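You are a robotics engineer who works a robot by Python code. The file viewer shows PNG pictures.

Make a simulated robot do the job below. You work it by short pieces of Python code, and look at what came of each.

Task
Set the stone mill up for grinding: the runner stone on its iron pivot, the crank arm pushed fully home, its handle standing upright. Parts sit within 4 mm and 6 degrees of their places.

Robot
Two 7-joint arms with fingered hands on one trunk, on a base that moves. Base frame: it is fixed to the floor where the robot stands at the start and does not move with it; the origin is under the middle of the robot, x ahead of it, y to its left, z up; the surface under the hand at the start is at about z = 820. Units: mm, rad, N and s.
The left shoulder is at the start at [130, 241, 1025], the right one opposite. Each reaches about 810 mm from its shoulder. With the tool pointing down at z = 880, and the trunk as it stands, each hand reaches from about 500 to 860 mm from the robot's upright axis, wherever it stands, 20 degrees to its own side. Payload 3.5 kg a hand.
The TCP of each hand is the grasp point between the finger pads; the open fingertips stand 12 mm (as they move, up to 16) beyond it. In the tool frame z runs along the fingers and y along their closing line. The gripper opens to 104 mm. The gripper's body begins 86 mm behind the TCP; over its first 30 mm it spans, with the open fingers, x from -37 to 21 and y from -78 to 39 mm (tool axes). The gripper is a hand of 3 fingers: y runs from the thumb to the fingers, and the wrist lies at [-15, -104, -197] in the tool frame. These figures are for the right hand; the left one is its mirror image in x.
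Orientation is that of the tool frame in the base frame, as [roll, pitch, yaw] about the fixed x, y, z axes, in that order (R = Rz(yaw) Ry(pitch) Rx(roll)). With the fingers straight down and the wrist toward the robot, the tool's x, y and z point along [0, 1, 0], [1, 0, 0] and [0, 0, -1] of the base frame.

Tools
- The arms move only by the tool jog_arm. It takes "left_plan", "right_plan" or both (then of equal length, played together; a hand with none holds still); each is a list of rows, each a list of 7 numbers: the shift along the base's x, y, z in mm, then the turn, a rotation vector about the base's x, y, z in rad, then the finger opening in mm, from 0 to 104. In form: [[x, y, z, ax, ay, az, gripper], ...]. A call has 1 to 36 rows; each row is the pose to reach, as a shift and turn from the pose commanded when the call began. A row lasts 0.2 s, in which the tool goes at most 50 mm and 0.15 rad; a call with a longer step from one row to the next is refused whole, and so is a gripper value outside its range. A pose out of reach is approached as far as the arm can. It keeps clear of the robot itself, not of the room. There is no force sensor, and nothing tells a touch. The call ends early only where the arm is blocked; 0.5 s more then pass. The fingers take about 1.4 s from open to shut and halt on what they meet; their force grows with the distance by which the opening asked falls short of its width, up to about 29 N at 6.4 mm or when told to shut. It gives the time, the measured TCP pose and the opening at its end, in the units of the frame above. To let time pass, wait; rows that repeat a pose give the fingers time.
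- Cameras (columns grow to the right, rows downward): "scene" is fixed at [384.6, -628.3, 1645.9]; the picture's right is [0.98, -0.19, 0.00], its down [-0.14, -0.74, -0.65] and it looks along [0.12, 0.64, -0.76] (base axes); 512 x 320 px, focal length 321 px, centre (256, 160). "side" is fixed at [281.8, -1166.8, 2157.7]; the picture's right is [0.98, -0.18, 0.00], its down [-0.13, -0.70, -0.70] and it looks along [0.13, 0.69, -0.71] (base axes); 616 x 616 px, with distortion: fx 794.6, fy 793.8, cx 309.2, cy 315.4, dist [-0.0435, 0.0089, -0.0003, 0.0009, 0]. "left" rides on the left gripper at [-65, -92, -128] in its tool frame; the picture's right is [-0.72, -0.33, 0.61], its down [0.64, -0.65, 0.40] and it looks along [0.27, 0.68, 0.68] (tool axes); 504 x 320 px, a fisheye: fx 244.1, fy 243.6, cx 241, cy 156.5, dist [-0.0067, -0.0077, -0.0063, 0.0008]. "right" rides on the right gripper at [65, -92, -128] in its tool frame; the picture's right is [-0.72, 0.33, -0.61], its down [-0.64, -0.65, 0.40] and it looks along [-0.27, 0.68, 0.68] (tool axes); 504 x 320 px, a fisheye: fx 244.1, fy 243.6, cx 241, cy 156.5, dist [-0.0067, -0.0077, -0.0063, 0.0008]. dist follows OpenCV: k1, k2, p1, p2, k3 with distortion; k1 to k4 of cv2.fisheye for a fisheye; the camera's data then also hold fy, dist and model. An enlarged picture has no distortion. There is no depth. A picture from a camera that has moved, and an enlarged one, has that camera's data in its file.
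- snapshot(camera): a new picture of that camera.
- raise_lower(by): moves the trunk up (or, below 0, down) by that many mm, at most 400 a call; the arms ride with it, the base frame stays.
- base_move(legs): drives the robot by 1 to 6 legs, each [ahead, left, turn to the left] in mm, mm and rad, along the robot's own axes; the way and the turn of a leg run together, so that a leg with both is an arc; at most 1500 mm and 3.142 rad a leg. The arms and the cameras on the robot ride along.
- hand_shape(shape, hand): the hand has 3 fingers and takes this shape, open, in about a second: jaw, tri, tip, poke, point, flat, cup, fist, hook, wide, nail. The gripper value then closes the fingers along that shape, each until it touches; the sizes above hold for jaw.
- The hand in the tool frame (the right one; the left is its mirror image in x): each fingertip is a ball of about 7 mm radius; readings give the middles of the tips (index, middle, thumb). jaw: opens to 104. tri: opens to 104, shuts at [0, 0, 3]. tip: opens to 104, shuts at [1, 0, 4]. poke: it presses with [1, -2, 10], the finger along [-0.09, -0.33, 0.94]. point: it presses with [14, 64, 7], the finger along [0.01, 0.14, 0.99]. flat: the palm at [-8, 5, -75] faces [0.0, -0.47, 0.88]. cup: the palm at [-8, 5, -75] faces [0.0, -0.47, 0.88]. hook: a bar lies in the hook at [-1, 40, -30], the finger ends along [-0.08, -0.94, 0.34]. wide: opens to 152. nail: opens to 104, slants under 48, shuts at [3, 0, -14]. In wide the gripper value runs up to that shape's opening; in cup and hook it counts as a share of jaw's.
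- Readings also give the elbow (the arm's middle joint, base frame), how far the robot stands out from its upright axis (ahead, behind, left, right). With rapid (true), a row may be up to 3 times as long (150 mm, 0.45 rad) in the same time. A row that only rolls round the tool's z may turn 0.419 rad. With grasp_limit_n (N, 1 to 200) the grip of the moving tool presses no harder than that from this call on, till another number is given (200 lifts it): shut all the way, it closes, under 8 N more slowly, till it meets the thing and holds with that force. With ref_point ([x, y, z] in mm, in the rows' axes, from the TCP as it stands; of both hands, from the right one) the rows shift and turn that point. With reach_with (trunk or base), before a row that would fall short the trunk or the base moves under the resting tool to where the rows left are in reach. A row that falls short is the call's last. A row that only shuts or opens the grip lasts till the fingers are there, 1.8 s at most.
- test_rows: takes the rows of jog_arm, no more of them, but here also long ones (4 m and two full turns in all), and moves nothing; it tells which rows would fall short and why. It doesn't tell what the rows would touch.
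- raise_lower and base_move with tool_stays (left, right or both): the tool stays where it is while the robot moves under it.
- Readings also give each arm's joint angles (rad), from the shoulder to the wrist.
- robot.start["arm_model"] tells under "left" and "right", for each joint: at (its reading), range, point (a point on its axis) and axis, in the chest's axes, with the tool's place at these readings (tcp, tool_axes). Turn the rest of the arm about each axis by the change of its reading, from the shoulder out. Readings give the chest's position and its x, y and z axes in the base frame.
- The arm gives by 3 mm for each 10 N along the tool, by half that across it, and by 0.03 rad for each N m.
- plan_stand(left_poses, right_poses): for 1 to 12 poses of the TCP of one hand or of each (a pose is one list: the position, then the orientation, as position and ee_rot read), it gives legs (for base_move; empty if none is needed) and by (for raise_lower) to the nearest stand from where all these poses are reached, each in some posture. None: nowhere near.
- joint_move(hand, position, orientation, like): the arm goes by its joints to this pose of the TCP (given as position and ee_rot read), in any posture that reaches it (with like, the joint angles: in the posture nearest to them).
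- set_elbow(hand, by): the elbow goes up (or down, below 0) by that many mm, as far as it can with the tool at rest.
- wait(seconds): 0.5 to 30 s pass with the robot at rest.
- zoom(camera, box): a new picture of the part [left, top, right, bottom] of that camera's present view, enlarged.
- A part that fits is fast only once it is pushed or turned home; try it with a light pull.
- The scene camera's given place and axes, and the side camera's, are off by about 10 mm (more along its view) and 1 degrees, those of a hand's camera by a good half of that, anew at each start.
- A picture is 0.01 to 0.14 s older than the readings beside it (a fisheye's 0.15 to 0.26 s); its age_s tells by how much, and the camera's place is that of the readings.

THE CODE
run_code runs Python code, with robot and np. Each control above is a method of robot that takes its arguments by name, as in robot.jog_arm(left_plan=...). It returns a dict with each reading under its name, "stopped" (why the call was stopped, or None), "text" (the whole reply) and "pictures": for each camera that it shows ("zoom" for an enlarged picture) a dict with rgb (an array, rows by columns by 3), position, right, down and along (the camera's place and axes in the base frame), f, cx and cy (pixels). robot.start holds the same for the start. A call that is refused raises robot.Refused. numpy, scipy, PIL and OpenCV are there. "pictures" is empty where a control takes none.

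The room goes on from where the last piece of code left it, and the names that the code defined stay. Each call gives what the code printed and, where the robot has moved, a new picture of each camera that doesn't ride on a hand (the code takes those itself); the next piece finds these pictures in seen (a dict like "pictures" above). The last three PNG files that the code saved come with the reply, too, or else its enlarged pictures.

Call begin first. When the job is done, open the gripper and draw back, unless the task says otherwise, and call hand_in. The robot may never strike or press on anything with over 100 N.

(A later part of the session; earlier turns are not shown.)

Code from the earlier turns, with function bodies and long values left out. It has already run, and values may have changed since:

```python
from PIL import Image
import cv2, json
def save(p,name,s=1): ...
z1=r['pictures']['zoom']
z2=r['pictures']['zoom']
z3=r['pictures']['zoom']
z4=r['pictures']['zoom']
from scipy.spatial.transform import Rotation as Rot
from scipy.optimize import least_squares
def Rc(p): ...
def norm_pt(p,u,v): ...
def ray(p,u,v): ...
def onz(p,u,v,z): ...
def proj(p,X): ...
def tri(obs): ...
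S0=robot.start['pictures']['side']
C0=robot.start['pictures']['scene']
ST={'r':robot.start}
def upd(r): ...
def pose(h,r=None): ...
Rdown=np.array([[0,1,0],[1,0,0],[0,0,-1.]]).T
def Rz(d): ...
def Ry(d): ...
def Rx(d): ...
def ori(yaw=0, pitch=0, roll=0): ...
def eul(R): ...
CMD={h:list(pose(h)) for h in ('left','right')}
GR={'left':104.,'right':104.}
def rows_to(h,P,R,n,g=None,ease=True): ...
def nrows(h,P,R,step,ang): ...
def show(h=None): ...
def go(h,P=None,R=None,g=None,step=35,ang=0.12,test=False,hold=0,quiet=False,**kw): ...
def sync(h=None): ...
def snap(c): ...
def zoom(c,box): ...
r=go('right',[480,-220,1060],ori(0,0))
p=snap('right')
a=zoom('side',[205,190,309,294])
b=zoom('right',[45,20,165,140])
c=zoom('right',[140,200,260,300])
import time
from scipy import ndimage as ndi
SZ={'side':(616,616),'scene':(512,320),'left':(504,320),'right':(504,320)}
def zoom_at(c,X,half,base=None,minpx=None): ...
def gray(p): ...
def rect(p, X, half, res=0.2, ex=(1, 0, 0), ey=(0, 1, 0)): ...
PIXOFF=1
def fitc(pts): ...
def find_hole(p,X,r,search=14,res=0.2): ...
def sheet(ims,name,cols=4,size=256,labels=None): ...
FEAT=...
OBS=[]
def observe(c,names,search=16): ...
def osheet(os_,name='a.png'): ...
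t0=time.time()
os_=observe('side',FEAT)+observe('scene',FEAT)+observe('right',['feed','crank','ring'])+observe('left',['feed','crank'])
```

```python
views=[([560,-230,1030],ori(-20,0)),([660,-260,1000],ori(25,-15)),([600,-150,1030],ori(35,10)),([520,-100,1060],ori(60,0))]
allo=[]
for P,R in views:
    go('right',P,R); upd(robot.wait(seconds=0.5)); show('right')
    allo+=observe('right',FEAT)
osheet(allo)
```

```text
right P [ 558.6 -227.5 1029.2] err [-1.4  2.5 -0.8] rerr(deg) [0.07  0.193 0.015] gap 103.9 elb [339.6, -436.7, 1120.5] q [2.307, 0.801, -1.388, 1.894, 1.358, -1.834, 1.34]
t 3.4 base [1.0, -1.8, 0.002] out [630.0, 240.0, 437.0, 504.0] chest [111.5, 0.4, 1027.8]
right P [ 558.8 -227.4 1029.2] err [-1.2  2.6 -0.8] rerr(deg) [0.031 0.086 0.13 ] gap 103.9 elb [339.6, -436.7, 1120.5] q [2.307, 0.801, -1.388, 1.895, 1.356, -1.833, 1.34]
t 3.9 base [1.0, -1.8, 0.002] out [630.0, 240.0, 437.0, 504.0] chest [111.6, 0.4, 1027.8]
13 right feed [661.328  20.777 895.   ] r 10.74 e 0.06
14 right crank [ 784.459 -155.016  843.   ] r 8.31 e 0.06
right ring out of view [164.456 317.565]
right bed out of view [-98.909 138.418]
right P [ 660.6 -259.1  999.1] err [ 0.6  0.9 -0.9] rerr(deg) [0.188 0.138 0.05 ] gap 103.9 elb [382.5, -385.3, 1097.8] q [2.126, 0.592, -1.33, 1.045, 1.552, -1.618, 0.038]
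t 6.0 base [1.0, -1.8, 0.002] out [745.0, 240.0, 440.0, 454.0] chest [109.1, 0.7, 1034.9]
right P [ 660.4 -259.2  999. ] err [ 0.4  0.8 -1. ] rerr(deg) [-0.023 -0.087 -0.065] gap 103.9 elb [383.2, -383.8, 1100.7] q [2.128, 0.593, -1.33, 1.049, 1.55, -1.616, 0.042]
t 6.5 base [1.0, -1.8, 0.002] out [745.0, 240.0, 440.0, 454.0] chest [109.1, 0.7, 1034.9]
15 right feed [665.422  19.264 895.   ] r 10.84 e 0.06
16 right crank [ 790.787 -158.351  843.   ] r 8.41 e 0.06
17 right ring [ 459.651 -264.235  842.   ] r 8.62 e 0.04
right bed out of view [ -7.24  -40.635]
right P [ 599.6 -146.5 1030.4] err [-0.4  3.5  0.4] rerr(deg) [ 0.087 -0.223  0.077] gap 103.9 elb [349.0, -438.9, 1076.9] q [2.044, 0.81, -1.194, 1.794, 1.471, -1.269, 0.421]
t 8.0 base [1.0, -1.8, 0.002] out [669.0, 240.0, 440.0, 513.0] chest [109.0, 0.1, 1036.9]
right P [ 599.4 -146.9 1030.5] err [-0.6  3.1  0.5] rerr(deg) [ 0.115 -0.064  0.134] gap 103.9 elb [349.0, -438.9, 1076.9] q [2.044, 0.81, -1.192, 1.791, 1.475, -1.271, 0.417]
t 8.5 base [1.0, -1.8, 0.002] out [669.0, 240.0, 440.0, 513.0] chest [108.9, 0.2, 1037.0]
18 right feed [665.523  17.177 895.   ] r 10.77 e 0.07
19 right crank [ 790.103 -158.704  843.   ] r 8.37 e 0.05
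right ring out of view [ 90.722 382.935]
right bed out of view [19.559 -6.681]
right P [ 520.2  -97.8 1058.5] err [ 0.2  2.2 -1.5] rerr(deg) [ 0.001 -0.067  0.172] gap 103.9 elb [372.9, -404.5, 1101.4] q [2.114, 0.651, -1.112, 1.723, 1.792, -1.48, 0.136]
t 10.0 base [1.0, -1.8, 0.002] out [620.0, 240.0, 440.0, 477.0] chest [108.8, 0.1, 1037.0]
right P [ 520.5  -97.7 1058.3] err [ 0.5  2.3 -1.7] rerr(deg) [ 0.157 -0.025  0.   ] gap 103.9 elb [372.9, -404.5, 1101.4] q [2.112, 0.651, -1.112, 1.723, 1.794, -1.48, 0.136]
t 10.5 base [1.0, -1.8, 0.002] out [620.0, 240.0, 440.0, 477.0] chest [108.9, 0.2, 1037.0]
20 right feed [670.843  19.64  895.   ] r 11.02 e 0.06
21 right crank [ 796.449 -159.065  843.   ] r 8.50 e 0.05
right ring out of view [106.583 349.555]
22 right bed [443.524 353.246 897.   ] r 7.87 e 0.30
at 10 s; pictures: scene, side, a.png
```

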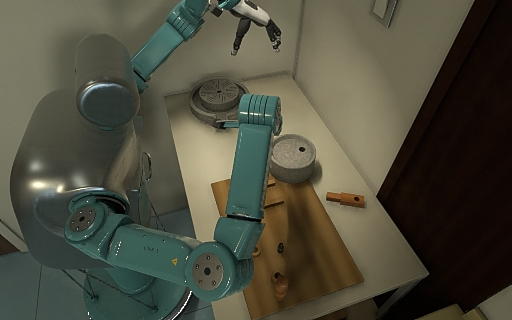

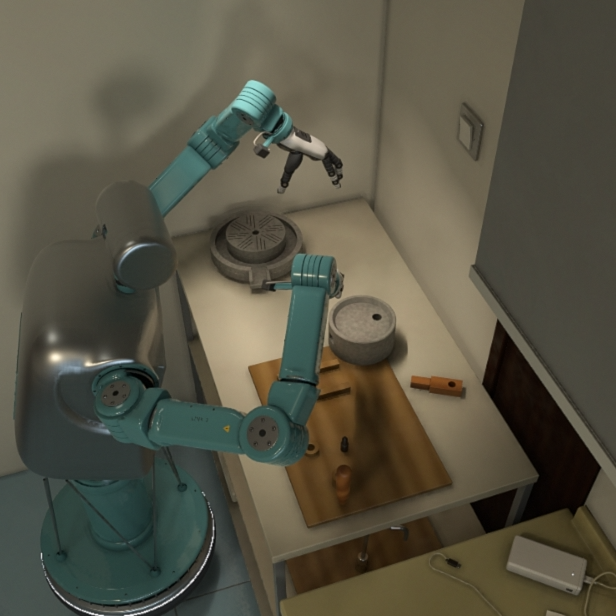

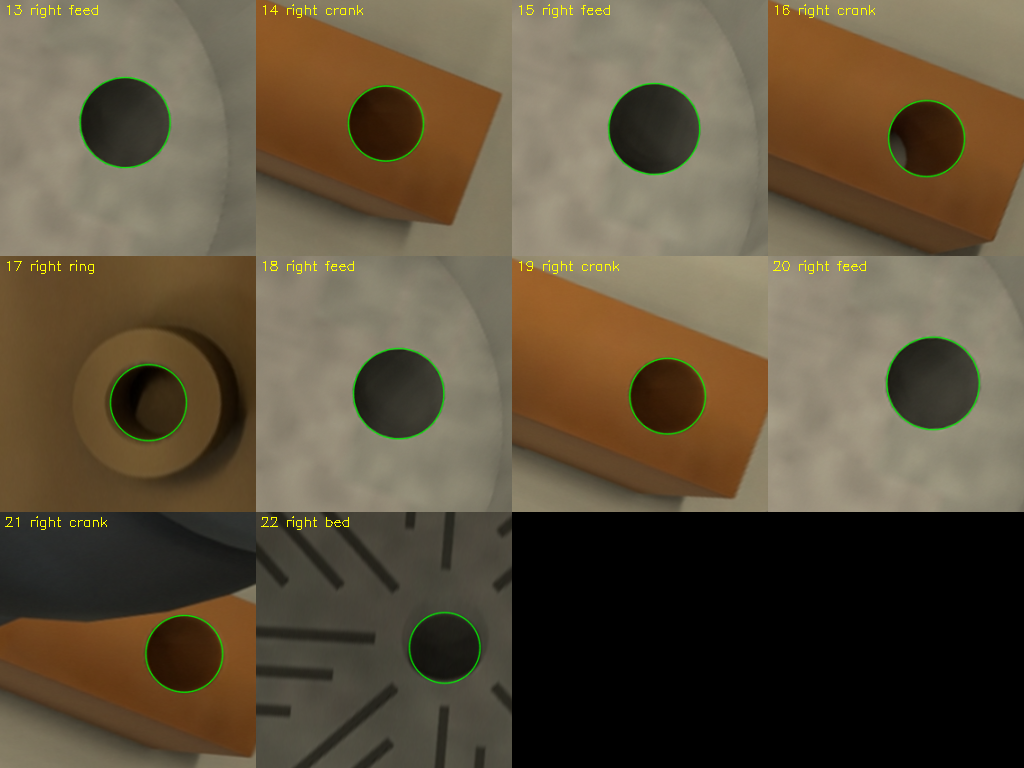

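```python
AM=robot.start['arm_model']
def chest(r=None):
    r=r or ST['r']; return np.array(r['chest position'],float), np.array(r['chest axes'],float).T
def fk(h,q,ch=None):
    m=AM[h]; c,A=ch or chest(); Rr=np.eye(3); t=np.zeros(3); pts=[]
    for i in range(7):
        p=np.array(m['point'][i]); a=np.array(m['axis'][i]); a=a/np.linalg.norm(a)
        pts.append(Rr@p+t)
        Ri=Rot.from_rotvec(a*(q[i]-m['at'][i])).as_matrix()
        t=t+Rr@(p-Ri@p); Rr=Rr@Ri
    P=Rr@np.array(m['tcp'])+t; T=Rr@np.array(m['tool_axes']).T
    return c+A@P, A@T, np.array([c+A@x for x in pts])
for h in ('left','right'):
    P,T,pts=fk(h,ST['r'][h+'_joint angles']); print(h,P-pose(h)[0],pts[3],ST['r'][h+'_elbow'],pts[5],np.degrees(Rot.from_matrix(T@pose(h)[1].T).as_rotvec()))
WALL=lambda X: (435+0.145*np.asarray(X)[...,0]-np.asarray(X)[...,1])/np.hypot(1,0.145)
go('right',[620,-300,1060],ori(10,0))
allo=[]
go('left',[590,90,1120],ori(0,0)); upd(robot.wait(seconds=0.5)); print('elbow-wall',WALL(ST['r']['left_elbow']))
allo+=observe('left',FEAT)
osheet(allo); save(snap('left'),'b.png',2)
```

```text
left [-0.075  0.312  0.923] [ 364.787  363.106 1174.919] [365.0, 361.0, 1170.5] [ 439.165  177.16  1370.447] [ 0.037 -0.03  -0.17 ]
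right [0.407 1.115 0.477] [ 373.535 -402.642 1102.795] [372.9, -404.5, 1101.4] [ 481.786 -194.857 1255.974] [-0.079  0.     0.073]
right P [ 619.5 -301.  1057.4] err [-0.5 -1.  -2.6] rerr(deg) [0.143 0.176 0.096] gap 103.9 elb [324.4, -460.6, 1099.9] q [2.14, 0.906, -1.211, 1.522, 1.435, -1.564, 0.433]
t 12.9 base [1.0, -1.8, 0.002] out [697.0, 240.0, 441.0, 533.0] chest [106.9, 0.5, 1039.5]
left P [ 590.7   88.5 1118.9] err [ 0.7 -1.5 -1.1] rerr(deg) [ 0.115 -0.034  0.069] gap 103.6 elb [380.7, 321.9, 1182.6] q [2.356, 0.368, -1.316, 1.426, 1.395, -1.744, 1.023]
t 14.1 base [1.0, -1.8, 0.002] out [696.0, 240.0, 395.0, 533.0] chest [105.7, 0.1, 1043.2]
elbow-wall 164.26465034198543
23 left feed [673.106  22.241 895.   ] r 10.83 e 0.04
24 left crank [ 792.118 -155.194  843.   ] r 8.36 e 0.04
left ring out of view [526.968 162.841]
left bed out of view [241.324 386.318]
at 15 s; pictures: scene, side, a.png, b.png
```

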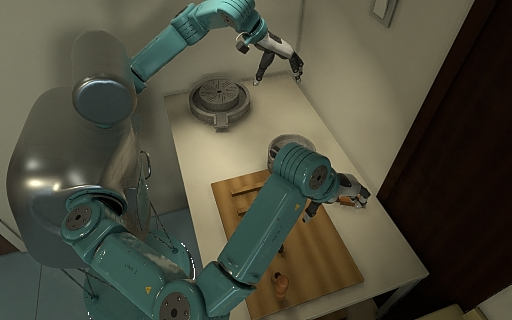

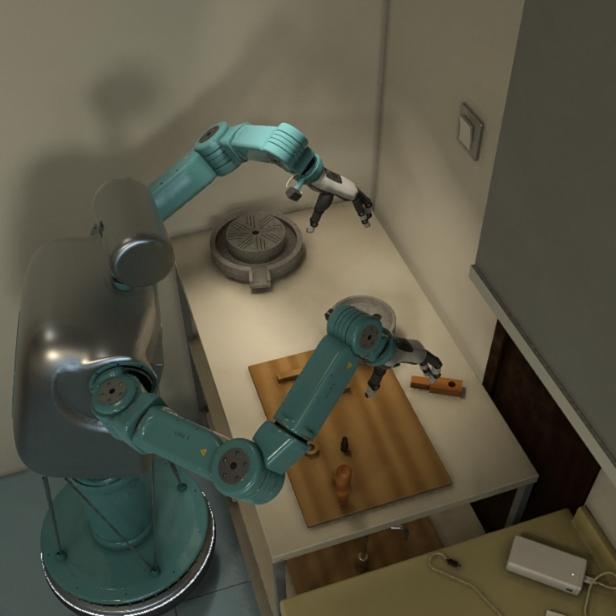

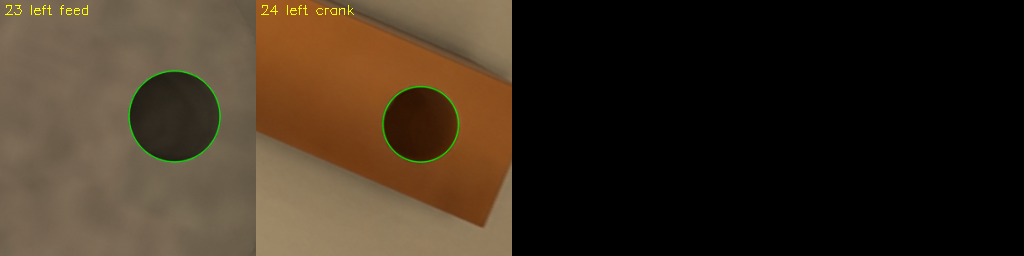

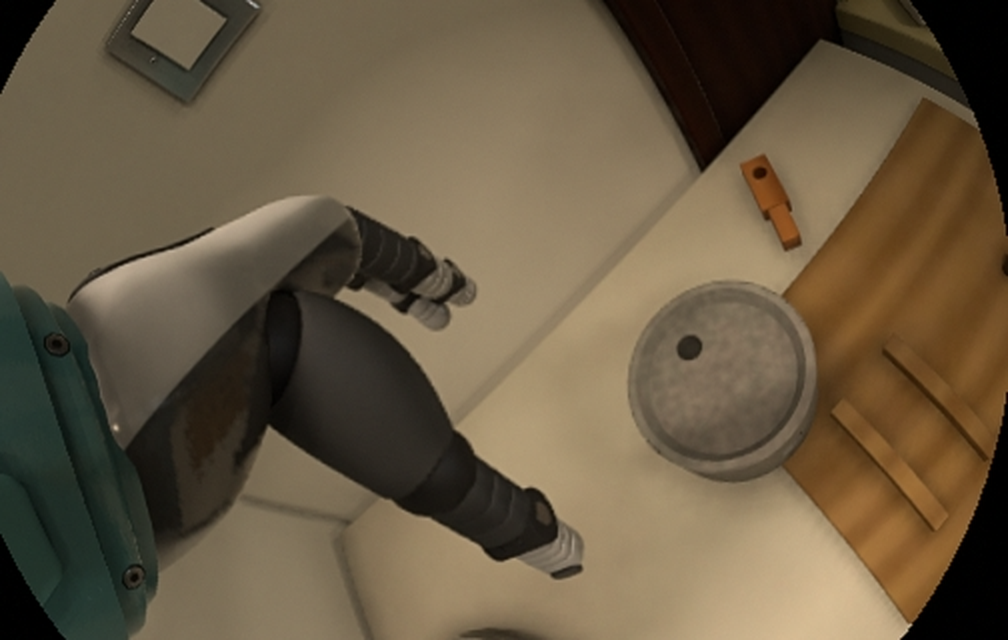

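```python
allo=[]
for P,R in [([650,130,1050],ori(-35,-5)),([640,80,1020],ori(-75,0)),([640,130,1060],ori(-10,-20)),([620,190,1060],ori(35,-15))]:
    t=go('left',P,R,test=True)
    if 'every row is in reach' not in t['text']: continue
    go('left',P,R); upd(robot.wait(seconds=0.5)); w=WALL(ST['r']['left_elbow']); print('elbow-wall',w)
    allo+=observe('left',FEAT)
    if w<110: break
osheet(allo); save(snap('left'),'b.png',2)
```

```text
every row is in reach
left fingertips at the last pose, as now bent (base frame): [[694.0, 92.0, 1041.0], [704.0, 105.0, 1040.0], [602.0, 163.0, 1052.0]]
left P [ 652.1  130.9 1049.3] err [ 2.1  0.9 -0.7] rerr(deg) [ 0.039 -0.144 -0.168] gap 103.6 elb [397.8, 347.2, 1123.9] q [2.126, 0.445, -1.244, 1.176, 1.539, -1.51, 0.15]
t 16.5 base [1.0, -1.8, 0.002] out [728.0, 240.0, 420.0, 533.0] chest [105.8, -0.1, 1046.8]
elbow-wall 143.97533231757794
25 left feed [668.726  19.898 895.   ] r 10.85 e 0.04
26 left crank [ 787.937 -156.764  843.   ] r 8.35 e 0.04
27 left ring [ 458.048 -257.345  842.   ] r 8.54 e 0.06
left bed out of view [375.292 423.942]
every row is in reach
left fingertips at the last pose, as now bent (base frame): [[650.0, 22.0, 1016.0], [666.0, 25.0, 1015.0], [625.0, 137.0, 1017.0]]
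left P [ 639.8   78.4 1018.9] err [-0.2 -1.6 -1.1] rerr(deg) [-0.099 -0.205  0.069] gap 103.6 elb [414.5, 315.8, 1086.3] q [1.984, 0.326, -1.089, 1.005, 1.751, -1.527, -0.56]
t 19.0 base [1.0, -1.8, 0.002] out [697.0, 240.0, 390.0, 533.0] chest [105.5, -0.1, 1046.9]
elbow-wall 177.44679389660863
28 left feed [667.537  18.282 895.   ] r 10.83 e 0.04
29 left crank [ 781.793 -158.001  843.   ] r 8.85 e 1.06
30 left ring [ 456.495 -259.397  842.   ] r 8.55 e 0.05
left bed out of view [508.162 358.479]
every row is in reach
left fingertips at the last pose, as now bent (base frame): [[692.0, 114.0, 1036.0], [696.0, 131.0, 1035.0], [585.0, 139.0, 1077.0]]
left P [ 639.7  128.9 1058.5] err [-0.3 -1.1 -1.5] rerr(deg) [ 0.165 -0.056  0.042] gap 103.6 elb [398.7, 285.3, 1156.8] q [2.238, 0.237, -1.37, 0.857, 1.525, -1.758, 0.459]
t 22.5 base [1.0, -1.8, 0.002] out [727.0, 240.0, 355.0, 533.0] chest [103.4, 0.9, 1046.9]
elbow-wall 205.36384251014962
31 left feed [670.305  21.58  895.   ] r 10.78 e 0.04
32 left crank [ 789.679 -155.03   843.   ] r 8.32 e 0.04
left ring out of view [509.954  90.585]
left bed out of view [286.533 382.326]
every row is in reach
left fingertips at the last pose, as now bent (base frame): [[669.0, 216.0, 1041.0], [660.0, 231.0, 1040.0], [573.0, 157.0, 1072.0]]
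left P [ 620.4  190.4 1058.9] err [ 0.4  0.4 -1.1] rerr(deg) [-0.073  0.004 -0.095] gap 103.6 elb [378.9, 343.4, 1169.8] q [2.347, 0.447, -1.56, 1.208, 1.518, -1.843, 1.311]
t 25.2 base [1.1, -1.8, 0.002] out [697.0, 240.0, 410.0, 533.0] chest [104.9, 1.3, 1046.3]
elbow-wall 142.05194673211173
33 left feed [668.644  23.868 895.   ] r 10.77 e 0.04
34 left crank [ 787.944 -152.256  843.   ] r 8.29 e 0.04
left ring out of view [535.978 271.724]
left bed out of view [203.733 318.819]
at 26 s; pictures: scene, side, a.png, b.png
```

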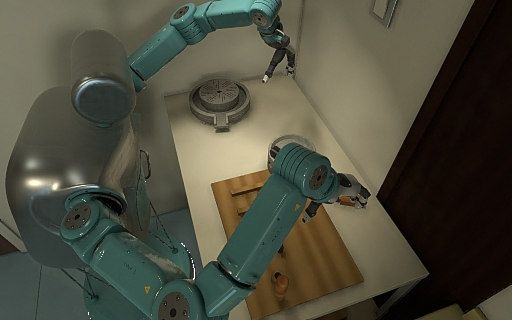

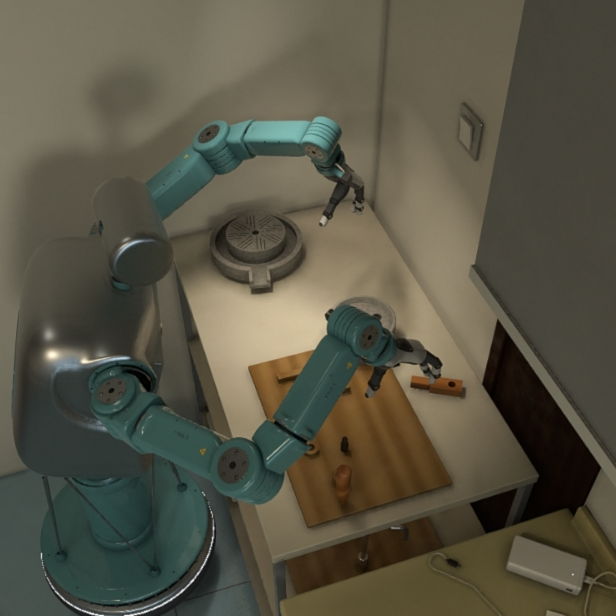

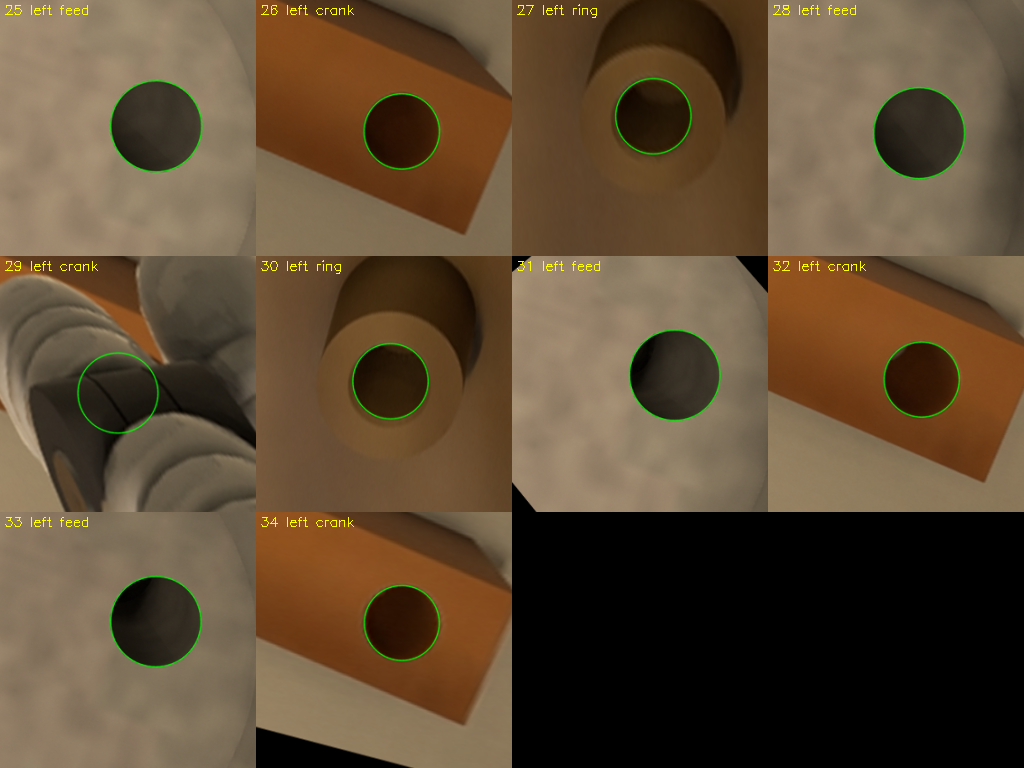

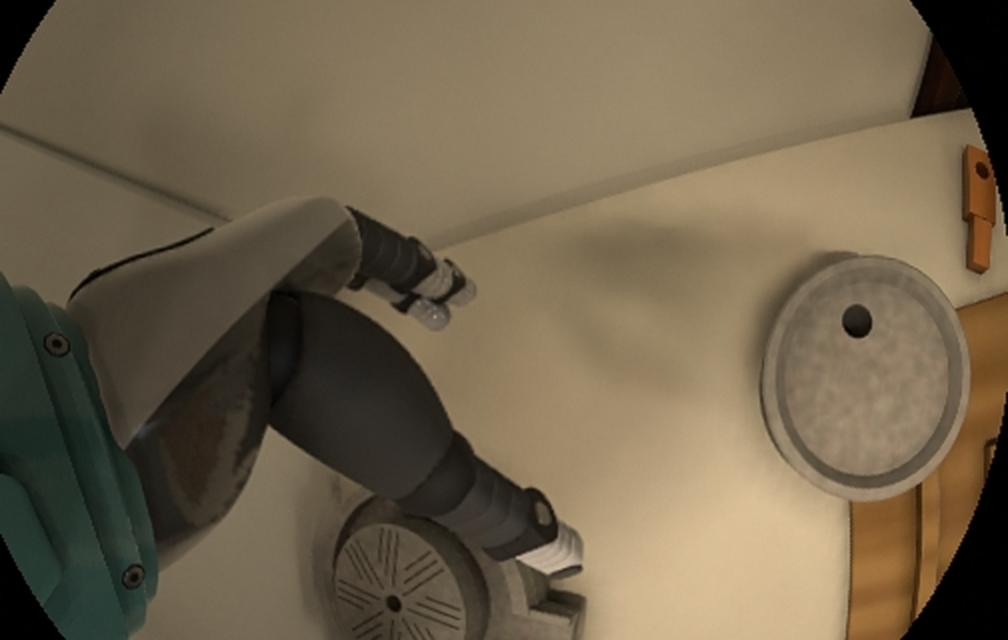

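```python
base=snap('left'); z=zoom('left',[160,250,235,320]); Xn,rr,e,vis=find_hole(z,FEAT['bed'][0],8.5,20); print(Xn,rr,e)
OBS.append(dict(cam='left',name='bed',p=z,X=Xn,r=rr,e=e,vis=vis,i=len(OBS)))
BAD={29}
CAMS=['side','scene','left','right']
CAL={c:np.zeros(6) for c in CAMS}
def cal(p,par=None):
    c=p['cam']; par=CAL[c] if par is None else par
    q=dict(p); R_=Rc(p); U,_,Vt=np.linalg.svd(R_); R_=U@Vt
    q['position']=np.array(p['position'],float)+R_@par[:3]
    R2=R_@Rot.from_rotvec(par[3:]).as_matrix(); q['right'],q['down'],q['along']=R2.T
    q['cam']=c; q['calibrated']=True
    return q
def solve(names=None,verbose=True):
    obs=[o for o in OBS if o['i'] not in BAD]
    names=sorted({o['name'] for o in obs})
    for o in obs:
        if 'uv' not in o: o['uv']=proj(o['p'],o['X'])
    def res(x,rep=False):
        out=[]
        for o in obs:
            k=CAMS.index(o['cam']); q=cal(o['p'],x[6*k:6*k+6]); j=names.index(o['name']); X=x[24+3*j:27+3*j]
            oo,d=ray(q,*o['uv']); v=np.cross(X-oo,d); dist=np.linalg.norm(X-oo)
            s=np.hypot(0.5,0.002*dist) if k>=2 else 0.4
            out+=list(v/s)
            if rep: print(o['i'],o['cam'],o['name'],'%.2f'%np.linalg.norm(v),end=' | ')
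        for k in range(4):
            sp,sr=(10,0.0175) if k<2 else (4,0.01)
            out+=list(x[6*k:6*k+3]/sp)+list(x[6*k+3:6*k+6]/sr)
        return np.array(out)
    x0=np.r_[np.concatenate([CAL[c] for c in CAMS]),np.concatenate([FEAT[n][0] for n in names])]
    s=least_squares(res,x0,x_scale=np.r_[np.tile([1,1,1,.002,.002,.002],4),np.ones(3*len(names))],loss='soft_l1')
    x=s.x; cov=np.linalg.inv(s.jac.T@s.jac); sd=np.sqrt(np.diag(cov))
    if verbose: res(x,True); print()
    for k,c in enumerate(CAMS): CAL[c]=x[6*k:6*k+6]; print(c,CAL[c][:3],np.degrees(CAL[c][3:]),'sd',sd[6*k:6*k+3],np.degrees(sd[6*k+3:6*k+6]))
    for j,n in enumerate(names): FEAT[n]=(x[24+3*j:27+3*j],FEAT[n][1]); print(n,FEAT[n][0],sd[24+3*j:27+3*j])
solve()
```

```text
[415.328 345.992 897.   ] 7.375558446987184 1.4004975532471093
0 side feed 0.75 | 1 side crank 0.24 | 2 side ring 0.02 | 3 side bed 0.19 | 4 scene feed 0.42 | 5 scene crank 0.19 | 6 scene ring 0.05 | 7 scene bed 0.11 | 8 right feed 0.33 | 9 right crank 0.83 | 10 right ring 0.86 | 11 left feed 1.74 | 12 left crank 1.78 | 13 right feed 0.41 | 14 right crank 0.52 | 15 right feed 0.55 | 16 right crank 1.01 | 17 right ring 0.52 | 18 right feed 0.78 | 19 right crank 0.35 | 20 right feed 0.69 | 21 right crank 0.46 | 22 right bed 10.21 | 23 left feed 1.24 | 24 left crank 0.76 | 25 left feed 0.34 | 26 left crank 1.15 | 27 left ring 0.32 | 28 left feed 0.23 | 30 left ring 0.32 | 31 left feed 1.08 | 32 left crank 1.81 | 33 left feed 0.28 | 34 left crank 1.22 | 35 left bed 0.56 | 
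side [-6.908 -6.946  3.264] [ 0.012  0.576 -0.03 ] sd [7.97  8.745 5.141] [0.285 0.258 0.229]
scene [11.297  2.048  3.808] [ 0.165 -0.227 -0.502] sd [5.799 6.591 3.265] [0.361 0.33  0.248]
left [ 0.196  1.694 -1.759] [-0.704 -0.189 -0.999] sd [1.674 1.672 1.894] [0.231 0.231 0.206]
right [-0.346 -3.03   1.363] [ 0.411 -0.133  0.458] sd [2.117 1.929 1.623] [0.236 0.253 0.176]
bed [438.336 304.722 944.47 ] [1.206 2.261 2.9  ]
crank [ 793.09  -151.996  842.044] [1.12  1.05  2.253]
feed [667.859  24.227 896.682] [0.702 0.727 1.95 ]
ring [ 463.57  -257.097  844.346] [1.    1.077 2.009]
at 26 s; pictures: 098_zoom.png
```

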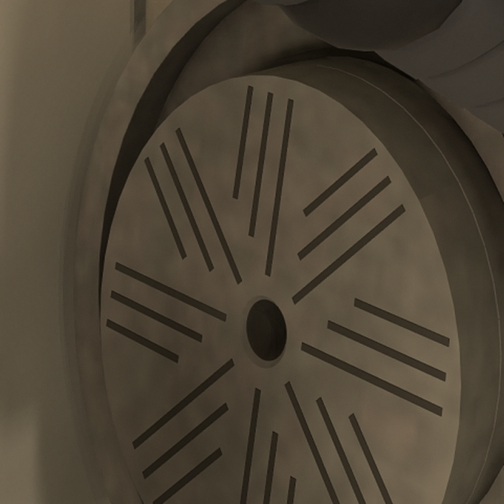

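```python
o=OBS[35]; X=onz(o['p'],266,330,890); print(X)
Xn,rr,e,vis=find_hole(o['p'],X,8.4,5); print(Xn,rr,e); o.update(X=Xn,r=rr,e=e,vis=vis); o.pop('uv')
FEAT['bed']=(np.array([437,360,895.]),8.4)
solve()
```

```text
[455.941 375.185 890.   ]
[456.012 375.041 890.   ] 8.289438340362326 0.032573262492483476
0 side feed 0.01 | 1 side crank 0.12 | 2 side ring 0.12 | 3 side bed 0.07 | 4 scene feed 0.06 | 5 scene crank 0.07 | 6 scene ring 0.07 | 7 scene bed 0.05 | 8 right feed 0.57 | 9 right crank 0.31 | 10 right ring 0.85 | 11 left feed 0.94 | 12 left crank 0.86 | 13 right feed 0.23 | 14 right crank 0.17 | 15 right feed 0.40 | 16 right crank 0.90 | 17 right ring 0.26 | 18 right feed 0.69 | 19 right crank 0.37 | 20 right feed 0.36 | 21 right crank 1.13 | 22 right bed 0.56 | 23 left feed 1.40 | 24 left crank 1.37 | 25 left feed 0.59 | 26 left crank 0.61 | 27 left ring 0.55 | 28 left feed 0.18 | 30 left ring 0.12 | 31 left feed 0.88 | 32 left crank 1.51 | 33 left feed 0.75 | 34 left crank 0.86 | 35 left bed 0.22 | 
side [ 4.084 -6.862 -4.379] [0.012 0.212 0.372] sd [6.819 7.839 5.277] [0.249 0.219 0.199]
scene [3.049 5.407 7.405] [ 0.25   0.295 -0.391] sd [4.7   5.837 3.258] [0.31  0.266 0.218]
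left [ 0.947 -0.658 -3.523] [-0.977 -0.309 -0.737] sd [1.668 1.535 1.909] [0.214 0.223 0.19 ]
right [-1.12  -3.421  2.901] [ 0.072 -0.131  0.523] sd [2.103 1.845 1.63 ] [0.196 0.244 0.176]
bed [445.206 373.729 889.68 ] [1.333 2.917 3.005]
crank [ 793.111 -153.387  839.63 ] [1.101 1.022 2.184]
feed [668.239  23.157 894.987] [0.704 0.729 1.948]
ring [ 462.614 -257.3    842.73 ] [0.935 1.097 1.998]
at 26 s; pictures: none, as the robot has not moved
```

```python
z1['cam']=z2['cam']=z3['cam']='side'; z4['cam']='scene'; S0=dict(S0,cam='side'); C0=dict(C0,cam='scene')
RB=b; RC=c
LR=zoom('left',[370,120,500,260]); 
def grid(im,X,half,res,stepmm=10):
    im=im.copy(); n=im.shape[0]
    for v in np.arange(np.ceil((X[0]-half)/stepmm)*stepmm,X[0]+half,stepmm):
        u=int((v-X[0])/res+n/2); cv2.line(im,(u,0),(u,8),(255,255,0),1)
        if v%20==0: cv2.putText(im,'%d'%v,(u-12,20),0,0.35,(255,255,0),1)
    for v in np.arange(np.ceil((X[1]-half)/stepmm)*stepmm,X[1]+half,stepmm):
        u=int(-(v-X[1])/res+n/2); cv2.line(im,(0,u),(8,u),(255,255,0),1)
        if v%20==0: cv2.putText(im,'%d'%v,(10,u+4),0,0.35,(255,255,0),1)
    return im
X=np.array([630,8,912.])
ims=[grid(rect(cal(p),X,100,0.4),X,100,0.4) for p in (z2,RB,LR)]
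sheet(ims,'a.png',cols=3,size=500)
save(LR,'b.png',2); save(z2,'c.png',1.6)
```

```text
at 26 s; pictures: a.png, b.png, c.png
```

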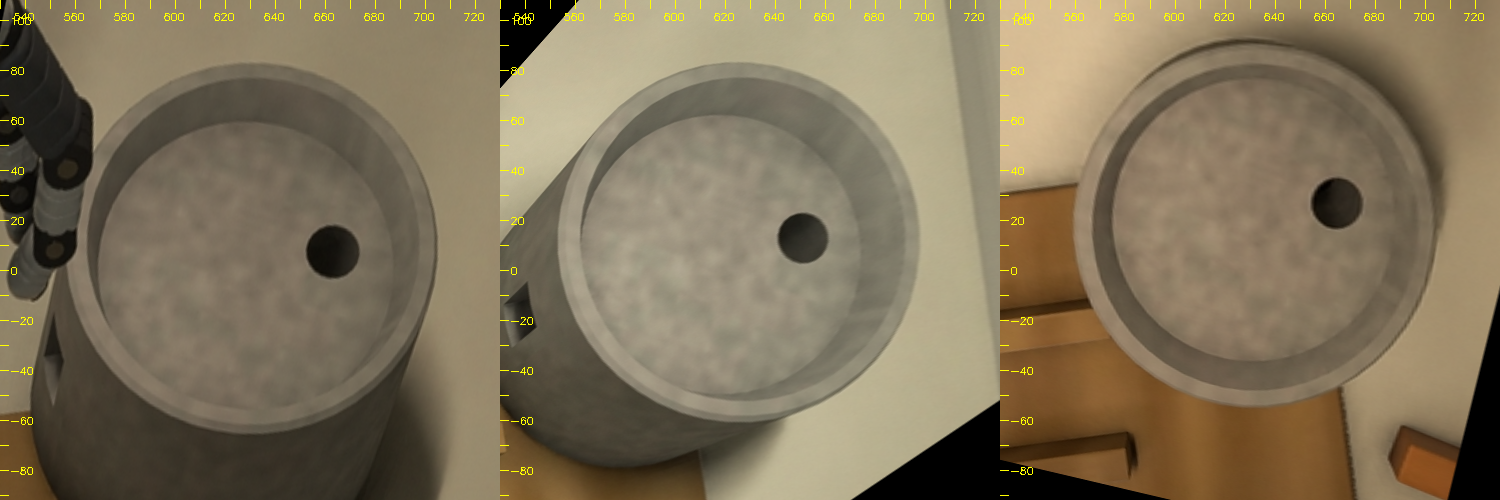

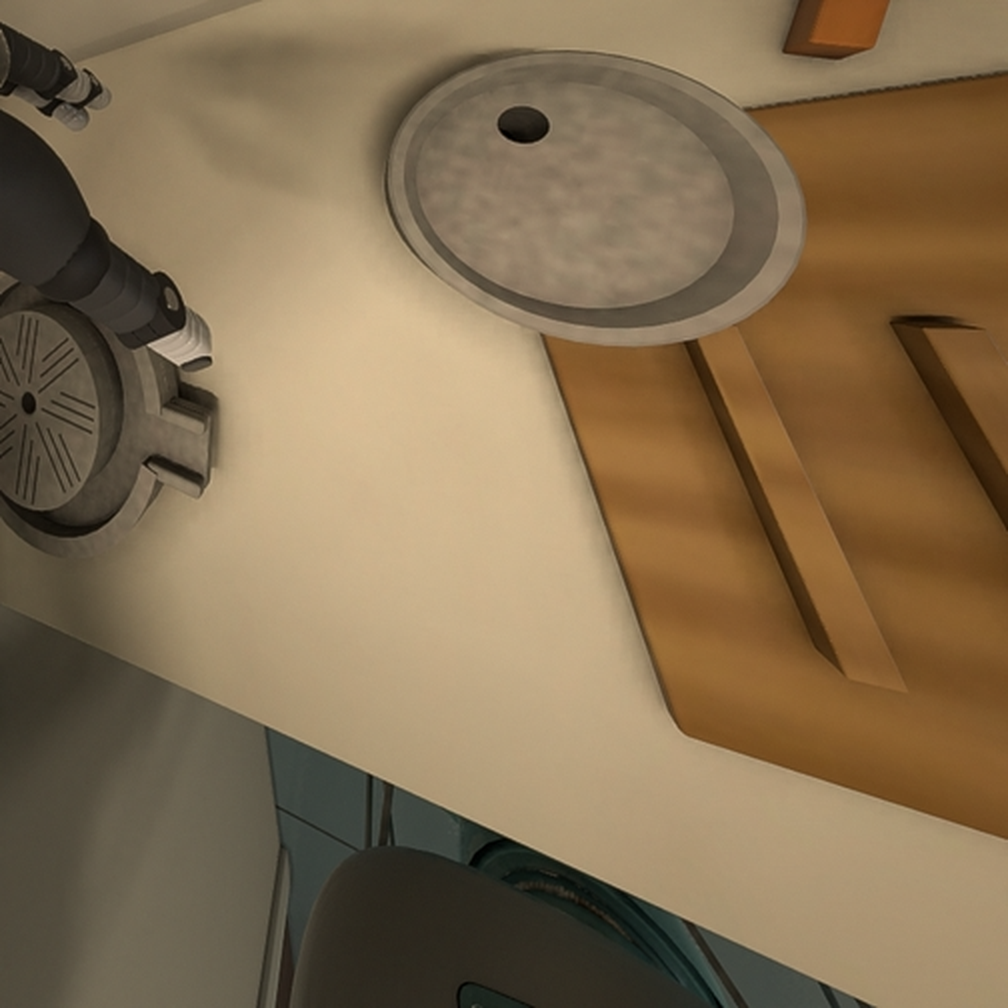

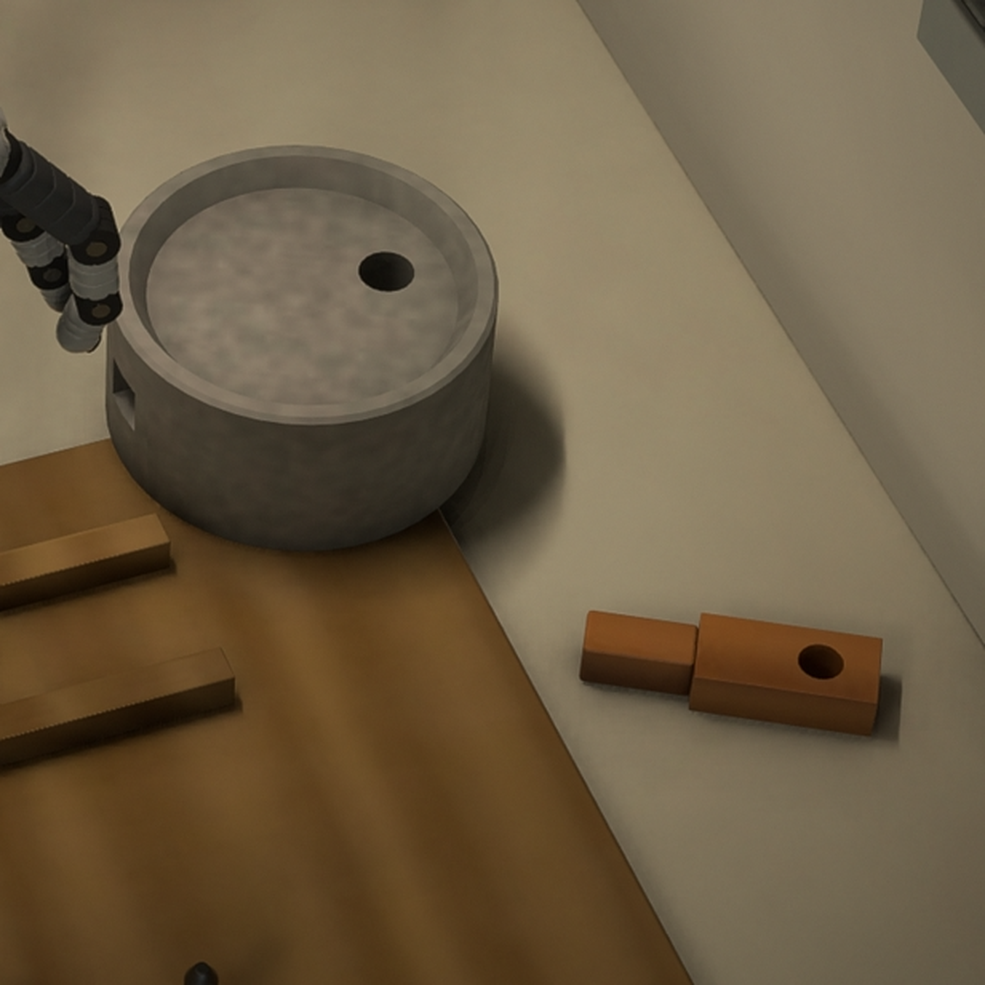

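```python
def circ(C,r,n=120,a0=0,a1=360,nrm=None):
    t=np.radians(np.linspace(a0,a1,n)); Q=np.c_[r*np.cos(t),r*np.sin(t),0*t]
    if nrm is not None: Q=Q@Rot.from_rotvec([nrm[0],nrm[1],0]).as_matrix().T
    return np.array(C)+Q
def draw(p,curves,s=2,col=(0,255,0),crop=None):
    im=cv2.resize(np.asarray(p['rgb']).astype(np.uint8),None,fx=s,fy=s,interpolation=cv2.INTER_CUBIC).copy()
    cols=[(0,255,0),(255,0,0),(0,200,255),(255,255,0),(255,0,255)]
    for k,cv in enumerate(curves):
        uv=np.atleast_2d(proj(p,cv))*s-0.5
        if len(uv)==1: cv2.drawMarker(im,(int(uv[0,0]),int(uv[0,1])),cols[k%5],cv2.MARKER_CROSS,10,1)
        else: cv2.polylines(im,[(uv*16).astype(np.int32)],False,cols[k%5],1,cv2.LINE_AA,4)
    return im
def edges(p,curve,w=6,sig=1.0,sign=0):
    g=np.asarray(p['rgb']).astype(float); g=np.stack([ndi.gaussian_filter(g[...,k],sig) for k in range(3)],-1)
    uv=proj(p,curve); tg=np.gradient(uv,axis=0); nr=np.c_[tg[:,1],-tg[:,0]]; nr/=np.linalg.norm(nr,axis=1)[:,None]
    s=np.arange(-w,w+.01,0.2); out=[];st=[]
    for a,n_ in zip(uv,nr):
        q=a+s[:,None]*n_-0.5
        if q.min()<1 or q[:,0].max()>g.shape[1]-2 or q[:,1].max()>g.shape[0]-2: out.append([np.nan,np.nan]); st.append(0); continue
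        v=np.stack([ndi.map_coordinates(g[...,k],[q[:,1],q[:,0]],order=1) for k in range(3)],-1); v=ndi.gaussian_filter1d(v,3,axis=0,mode='nearest')
        dv=np.gradient(v,axis=0); m=np.linalg.norm(dv,axis=1) if sign==0 else sign*dv.sum(1)
        k=m.argmax(); out.append(a+s[k]*n_); st.append(m[k]*5)
    return np.array(out),nr,np.array(st)
def fit_model(items,model,x0,ws=(10,5,3),minst=0.6,prior=None):
    # items: (picture, key); model(x,key,p)->curve
    x=np.array(x0,float)
    for w in ws:
        data=[]
        for p,key in items:
            e,nr,st=edges(p,model(x,key,p),w); ok=st>minst; data.append((p,key,e,nr,ok))
        def res(x):
            o=[((proj(p,model(x,key,p))-e)*nr).sum(1)[ok] for p,key,e,nr,ok in data]
            if prior: o.append(prior(x))
            return np.concatenate(o)
        s=least_squares(res,x,loss='cauchy',f_scale=0.7); x=s.x
    return x,np.median(np.abs(s.fun))
P3=[cal(p) for p in (z2,RB,LR)]
# floor circle, inner top circle
def m_in(x,key,p): return circ(x[:3],x[3],100,*key)
for nm,x0,keys in [('floor',[633,16,895,59],[(-10,190),(-40,140),(0,360)]),('intop',[633,16,906,66],[(0,360),(0,360),(0,360)])]:
    x,e=fit_model(list(zip(P3,keys)),m_in,x0); print(nm,x,e)
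    if nm=='floor': xf=x
    else: xt=x
C=xt[:3]
cur=[circ(xf[:3],xf[3]),circ(C,xt[3]),circ(C-[0,0,2],74),circ([C[0],C[1],826],74)]
Image.fromarray(draw(P3[0],cur,3)[200:1150,150:1100]).save('a.png'); Image.fromarray(draw(P3[1],cur,2)).save('b.png'); Image.fromarray(draw(P3[2],cur,4)[:800,700:1700]).save('c.png')
```

```text
floor [632.458  15.598 895.027  59.656] 0.362351387547002
intop [632.517  15.67  906.22   66.545] 0.32897592916054275
at 26 s; pictures: a.png, b.png, c.png
```

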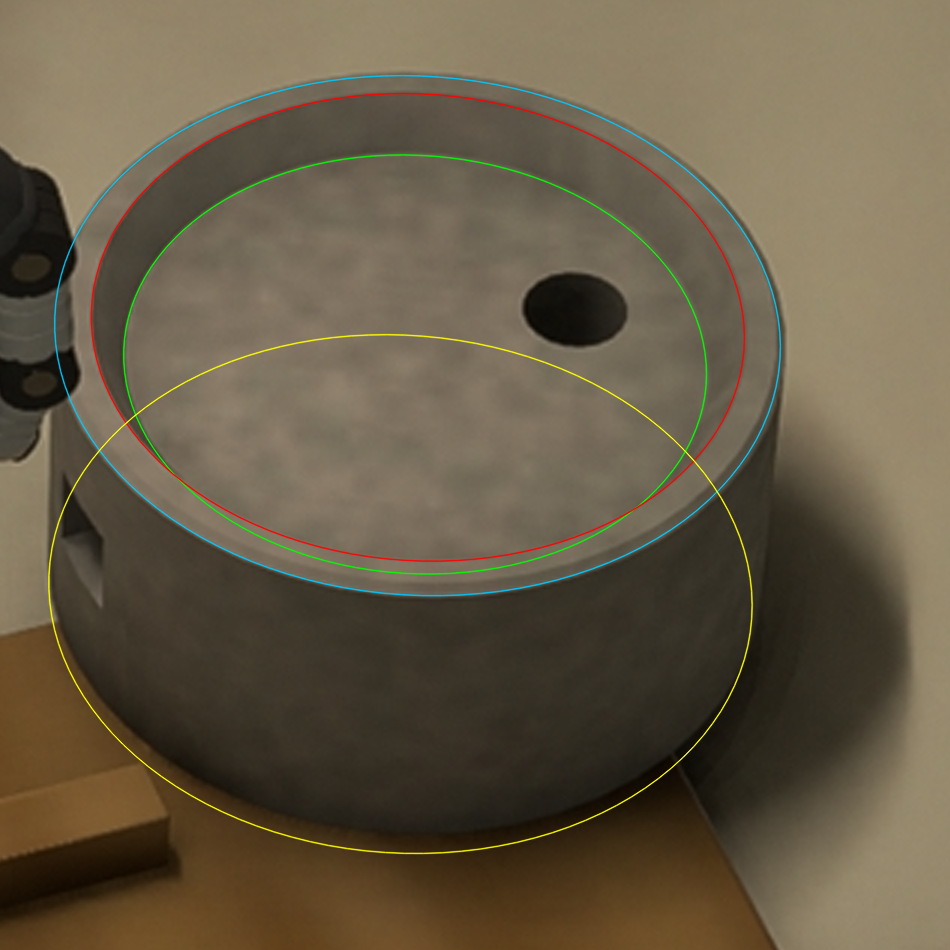

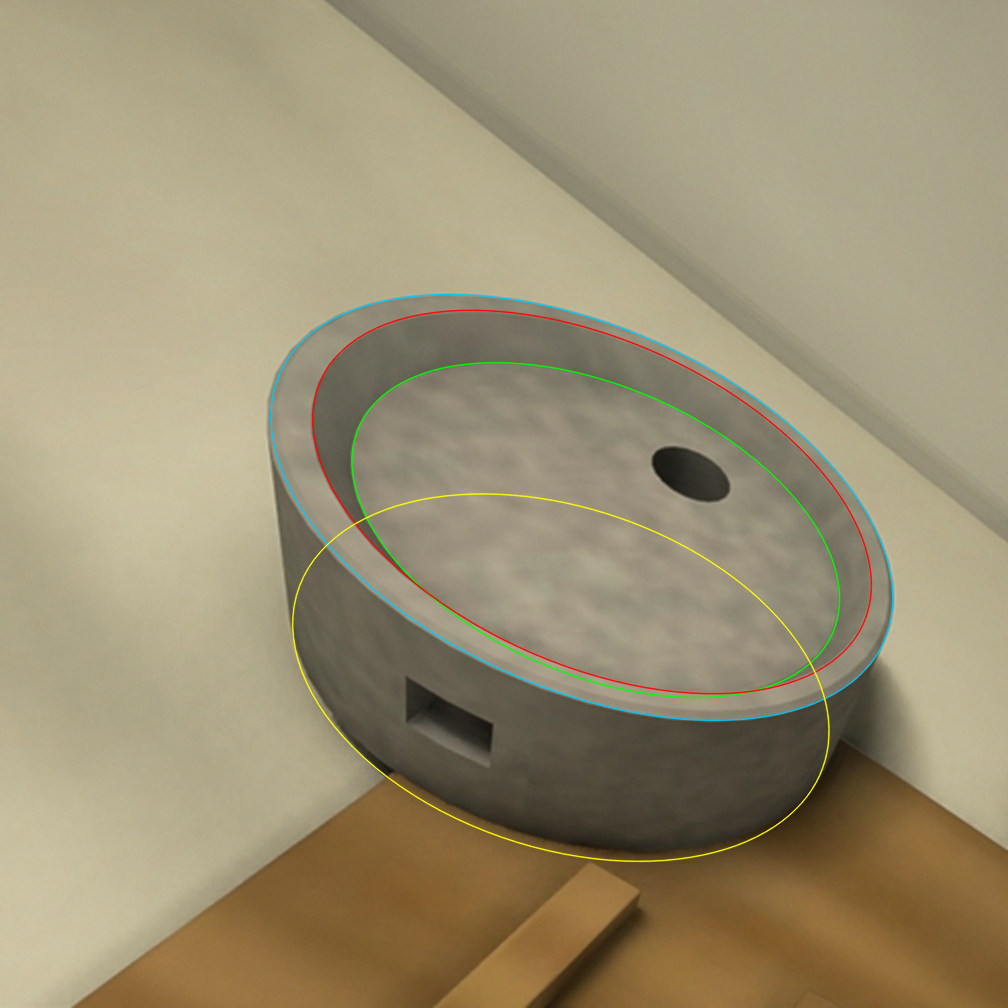

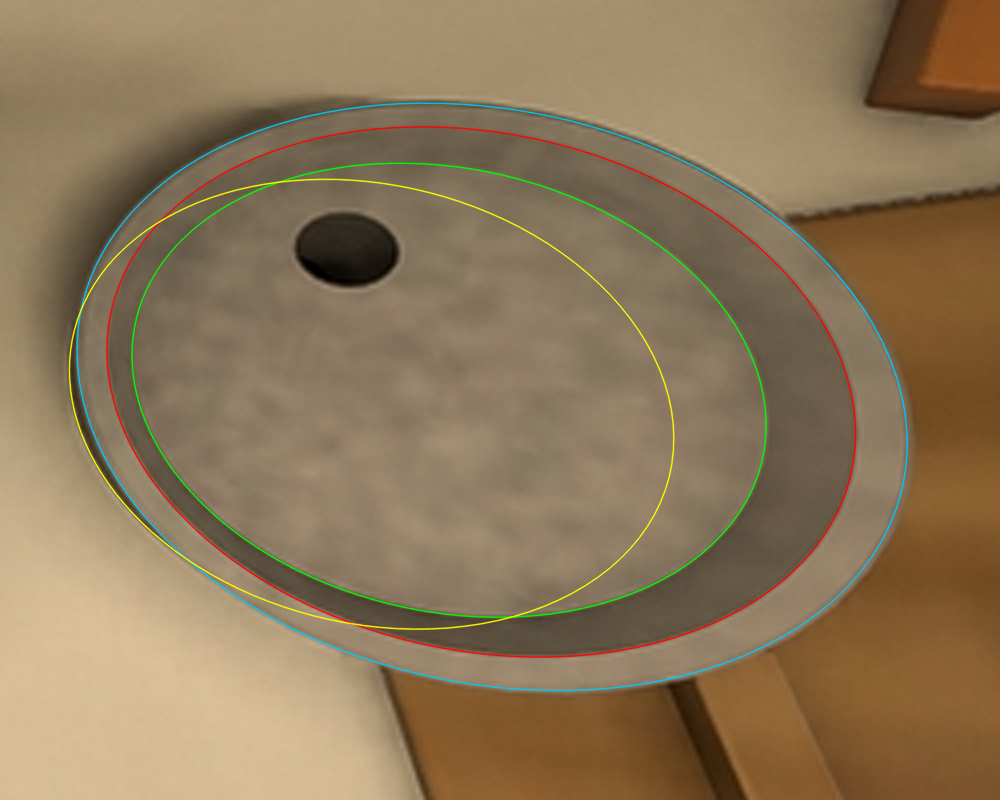

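```python
RUN=dict(C=np.array([632.5,15.6,906.2]),R=74.5)
go('right',[500,-270,1010],ori(-10,-5)); upd(robot.wait(seconds=0.5))
PV=np.array([528,-268,855.]); HD=np.array([497,-380,880.])
rb=snap('right'); save(rb,'a.png',2)
pr=zoom_at('right',PV,40,cal(rb)); save(pr,'b.png',1.5)
ps=zoom('side',[292,415,395,518]); save(ps,'c.png',1.6)
```

```text
right P [ 498.  -270.1 1005.9] err [-2.  -0.1 -4.1] rerr(deg) [ 0.04  -0.104  0.157] gap 103.9 elb [288.5, -489.3, 1090.8] q [2.11, 1.059, -1.215, 2.115, 1.436, -1.796, 1.162]
t 27.0 base [1.0, -1.8, 0.002] out [688.0, 240.0, 410.0, 560.0] chest [104.6, 1.4, 1046.4]
at 28 s; pictures: scene, side, a.png, b.png, c.png
```

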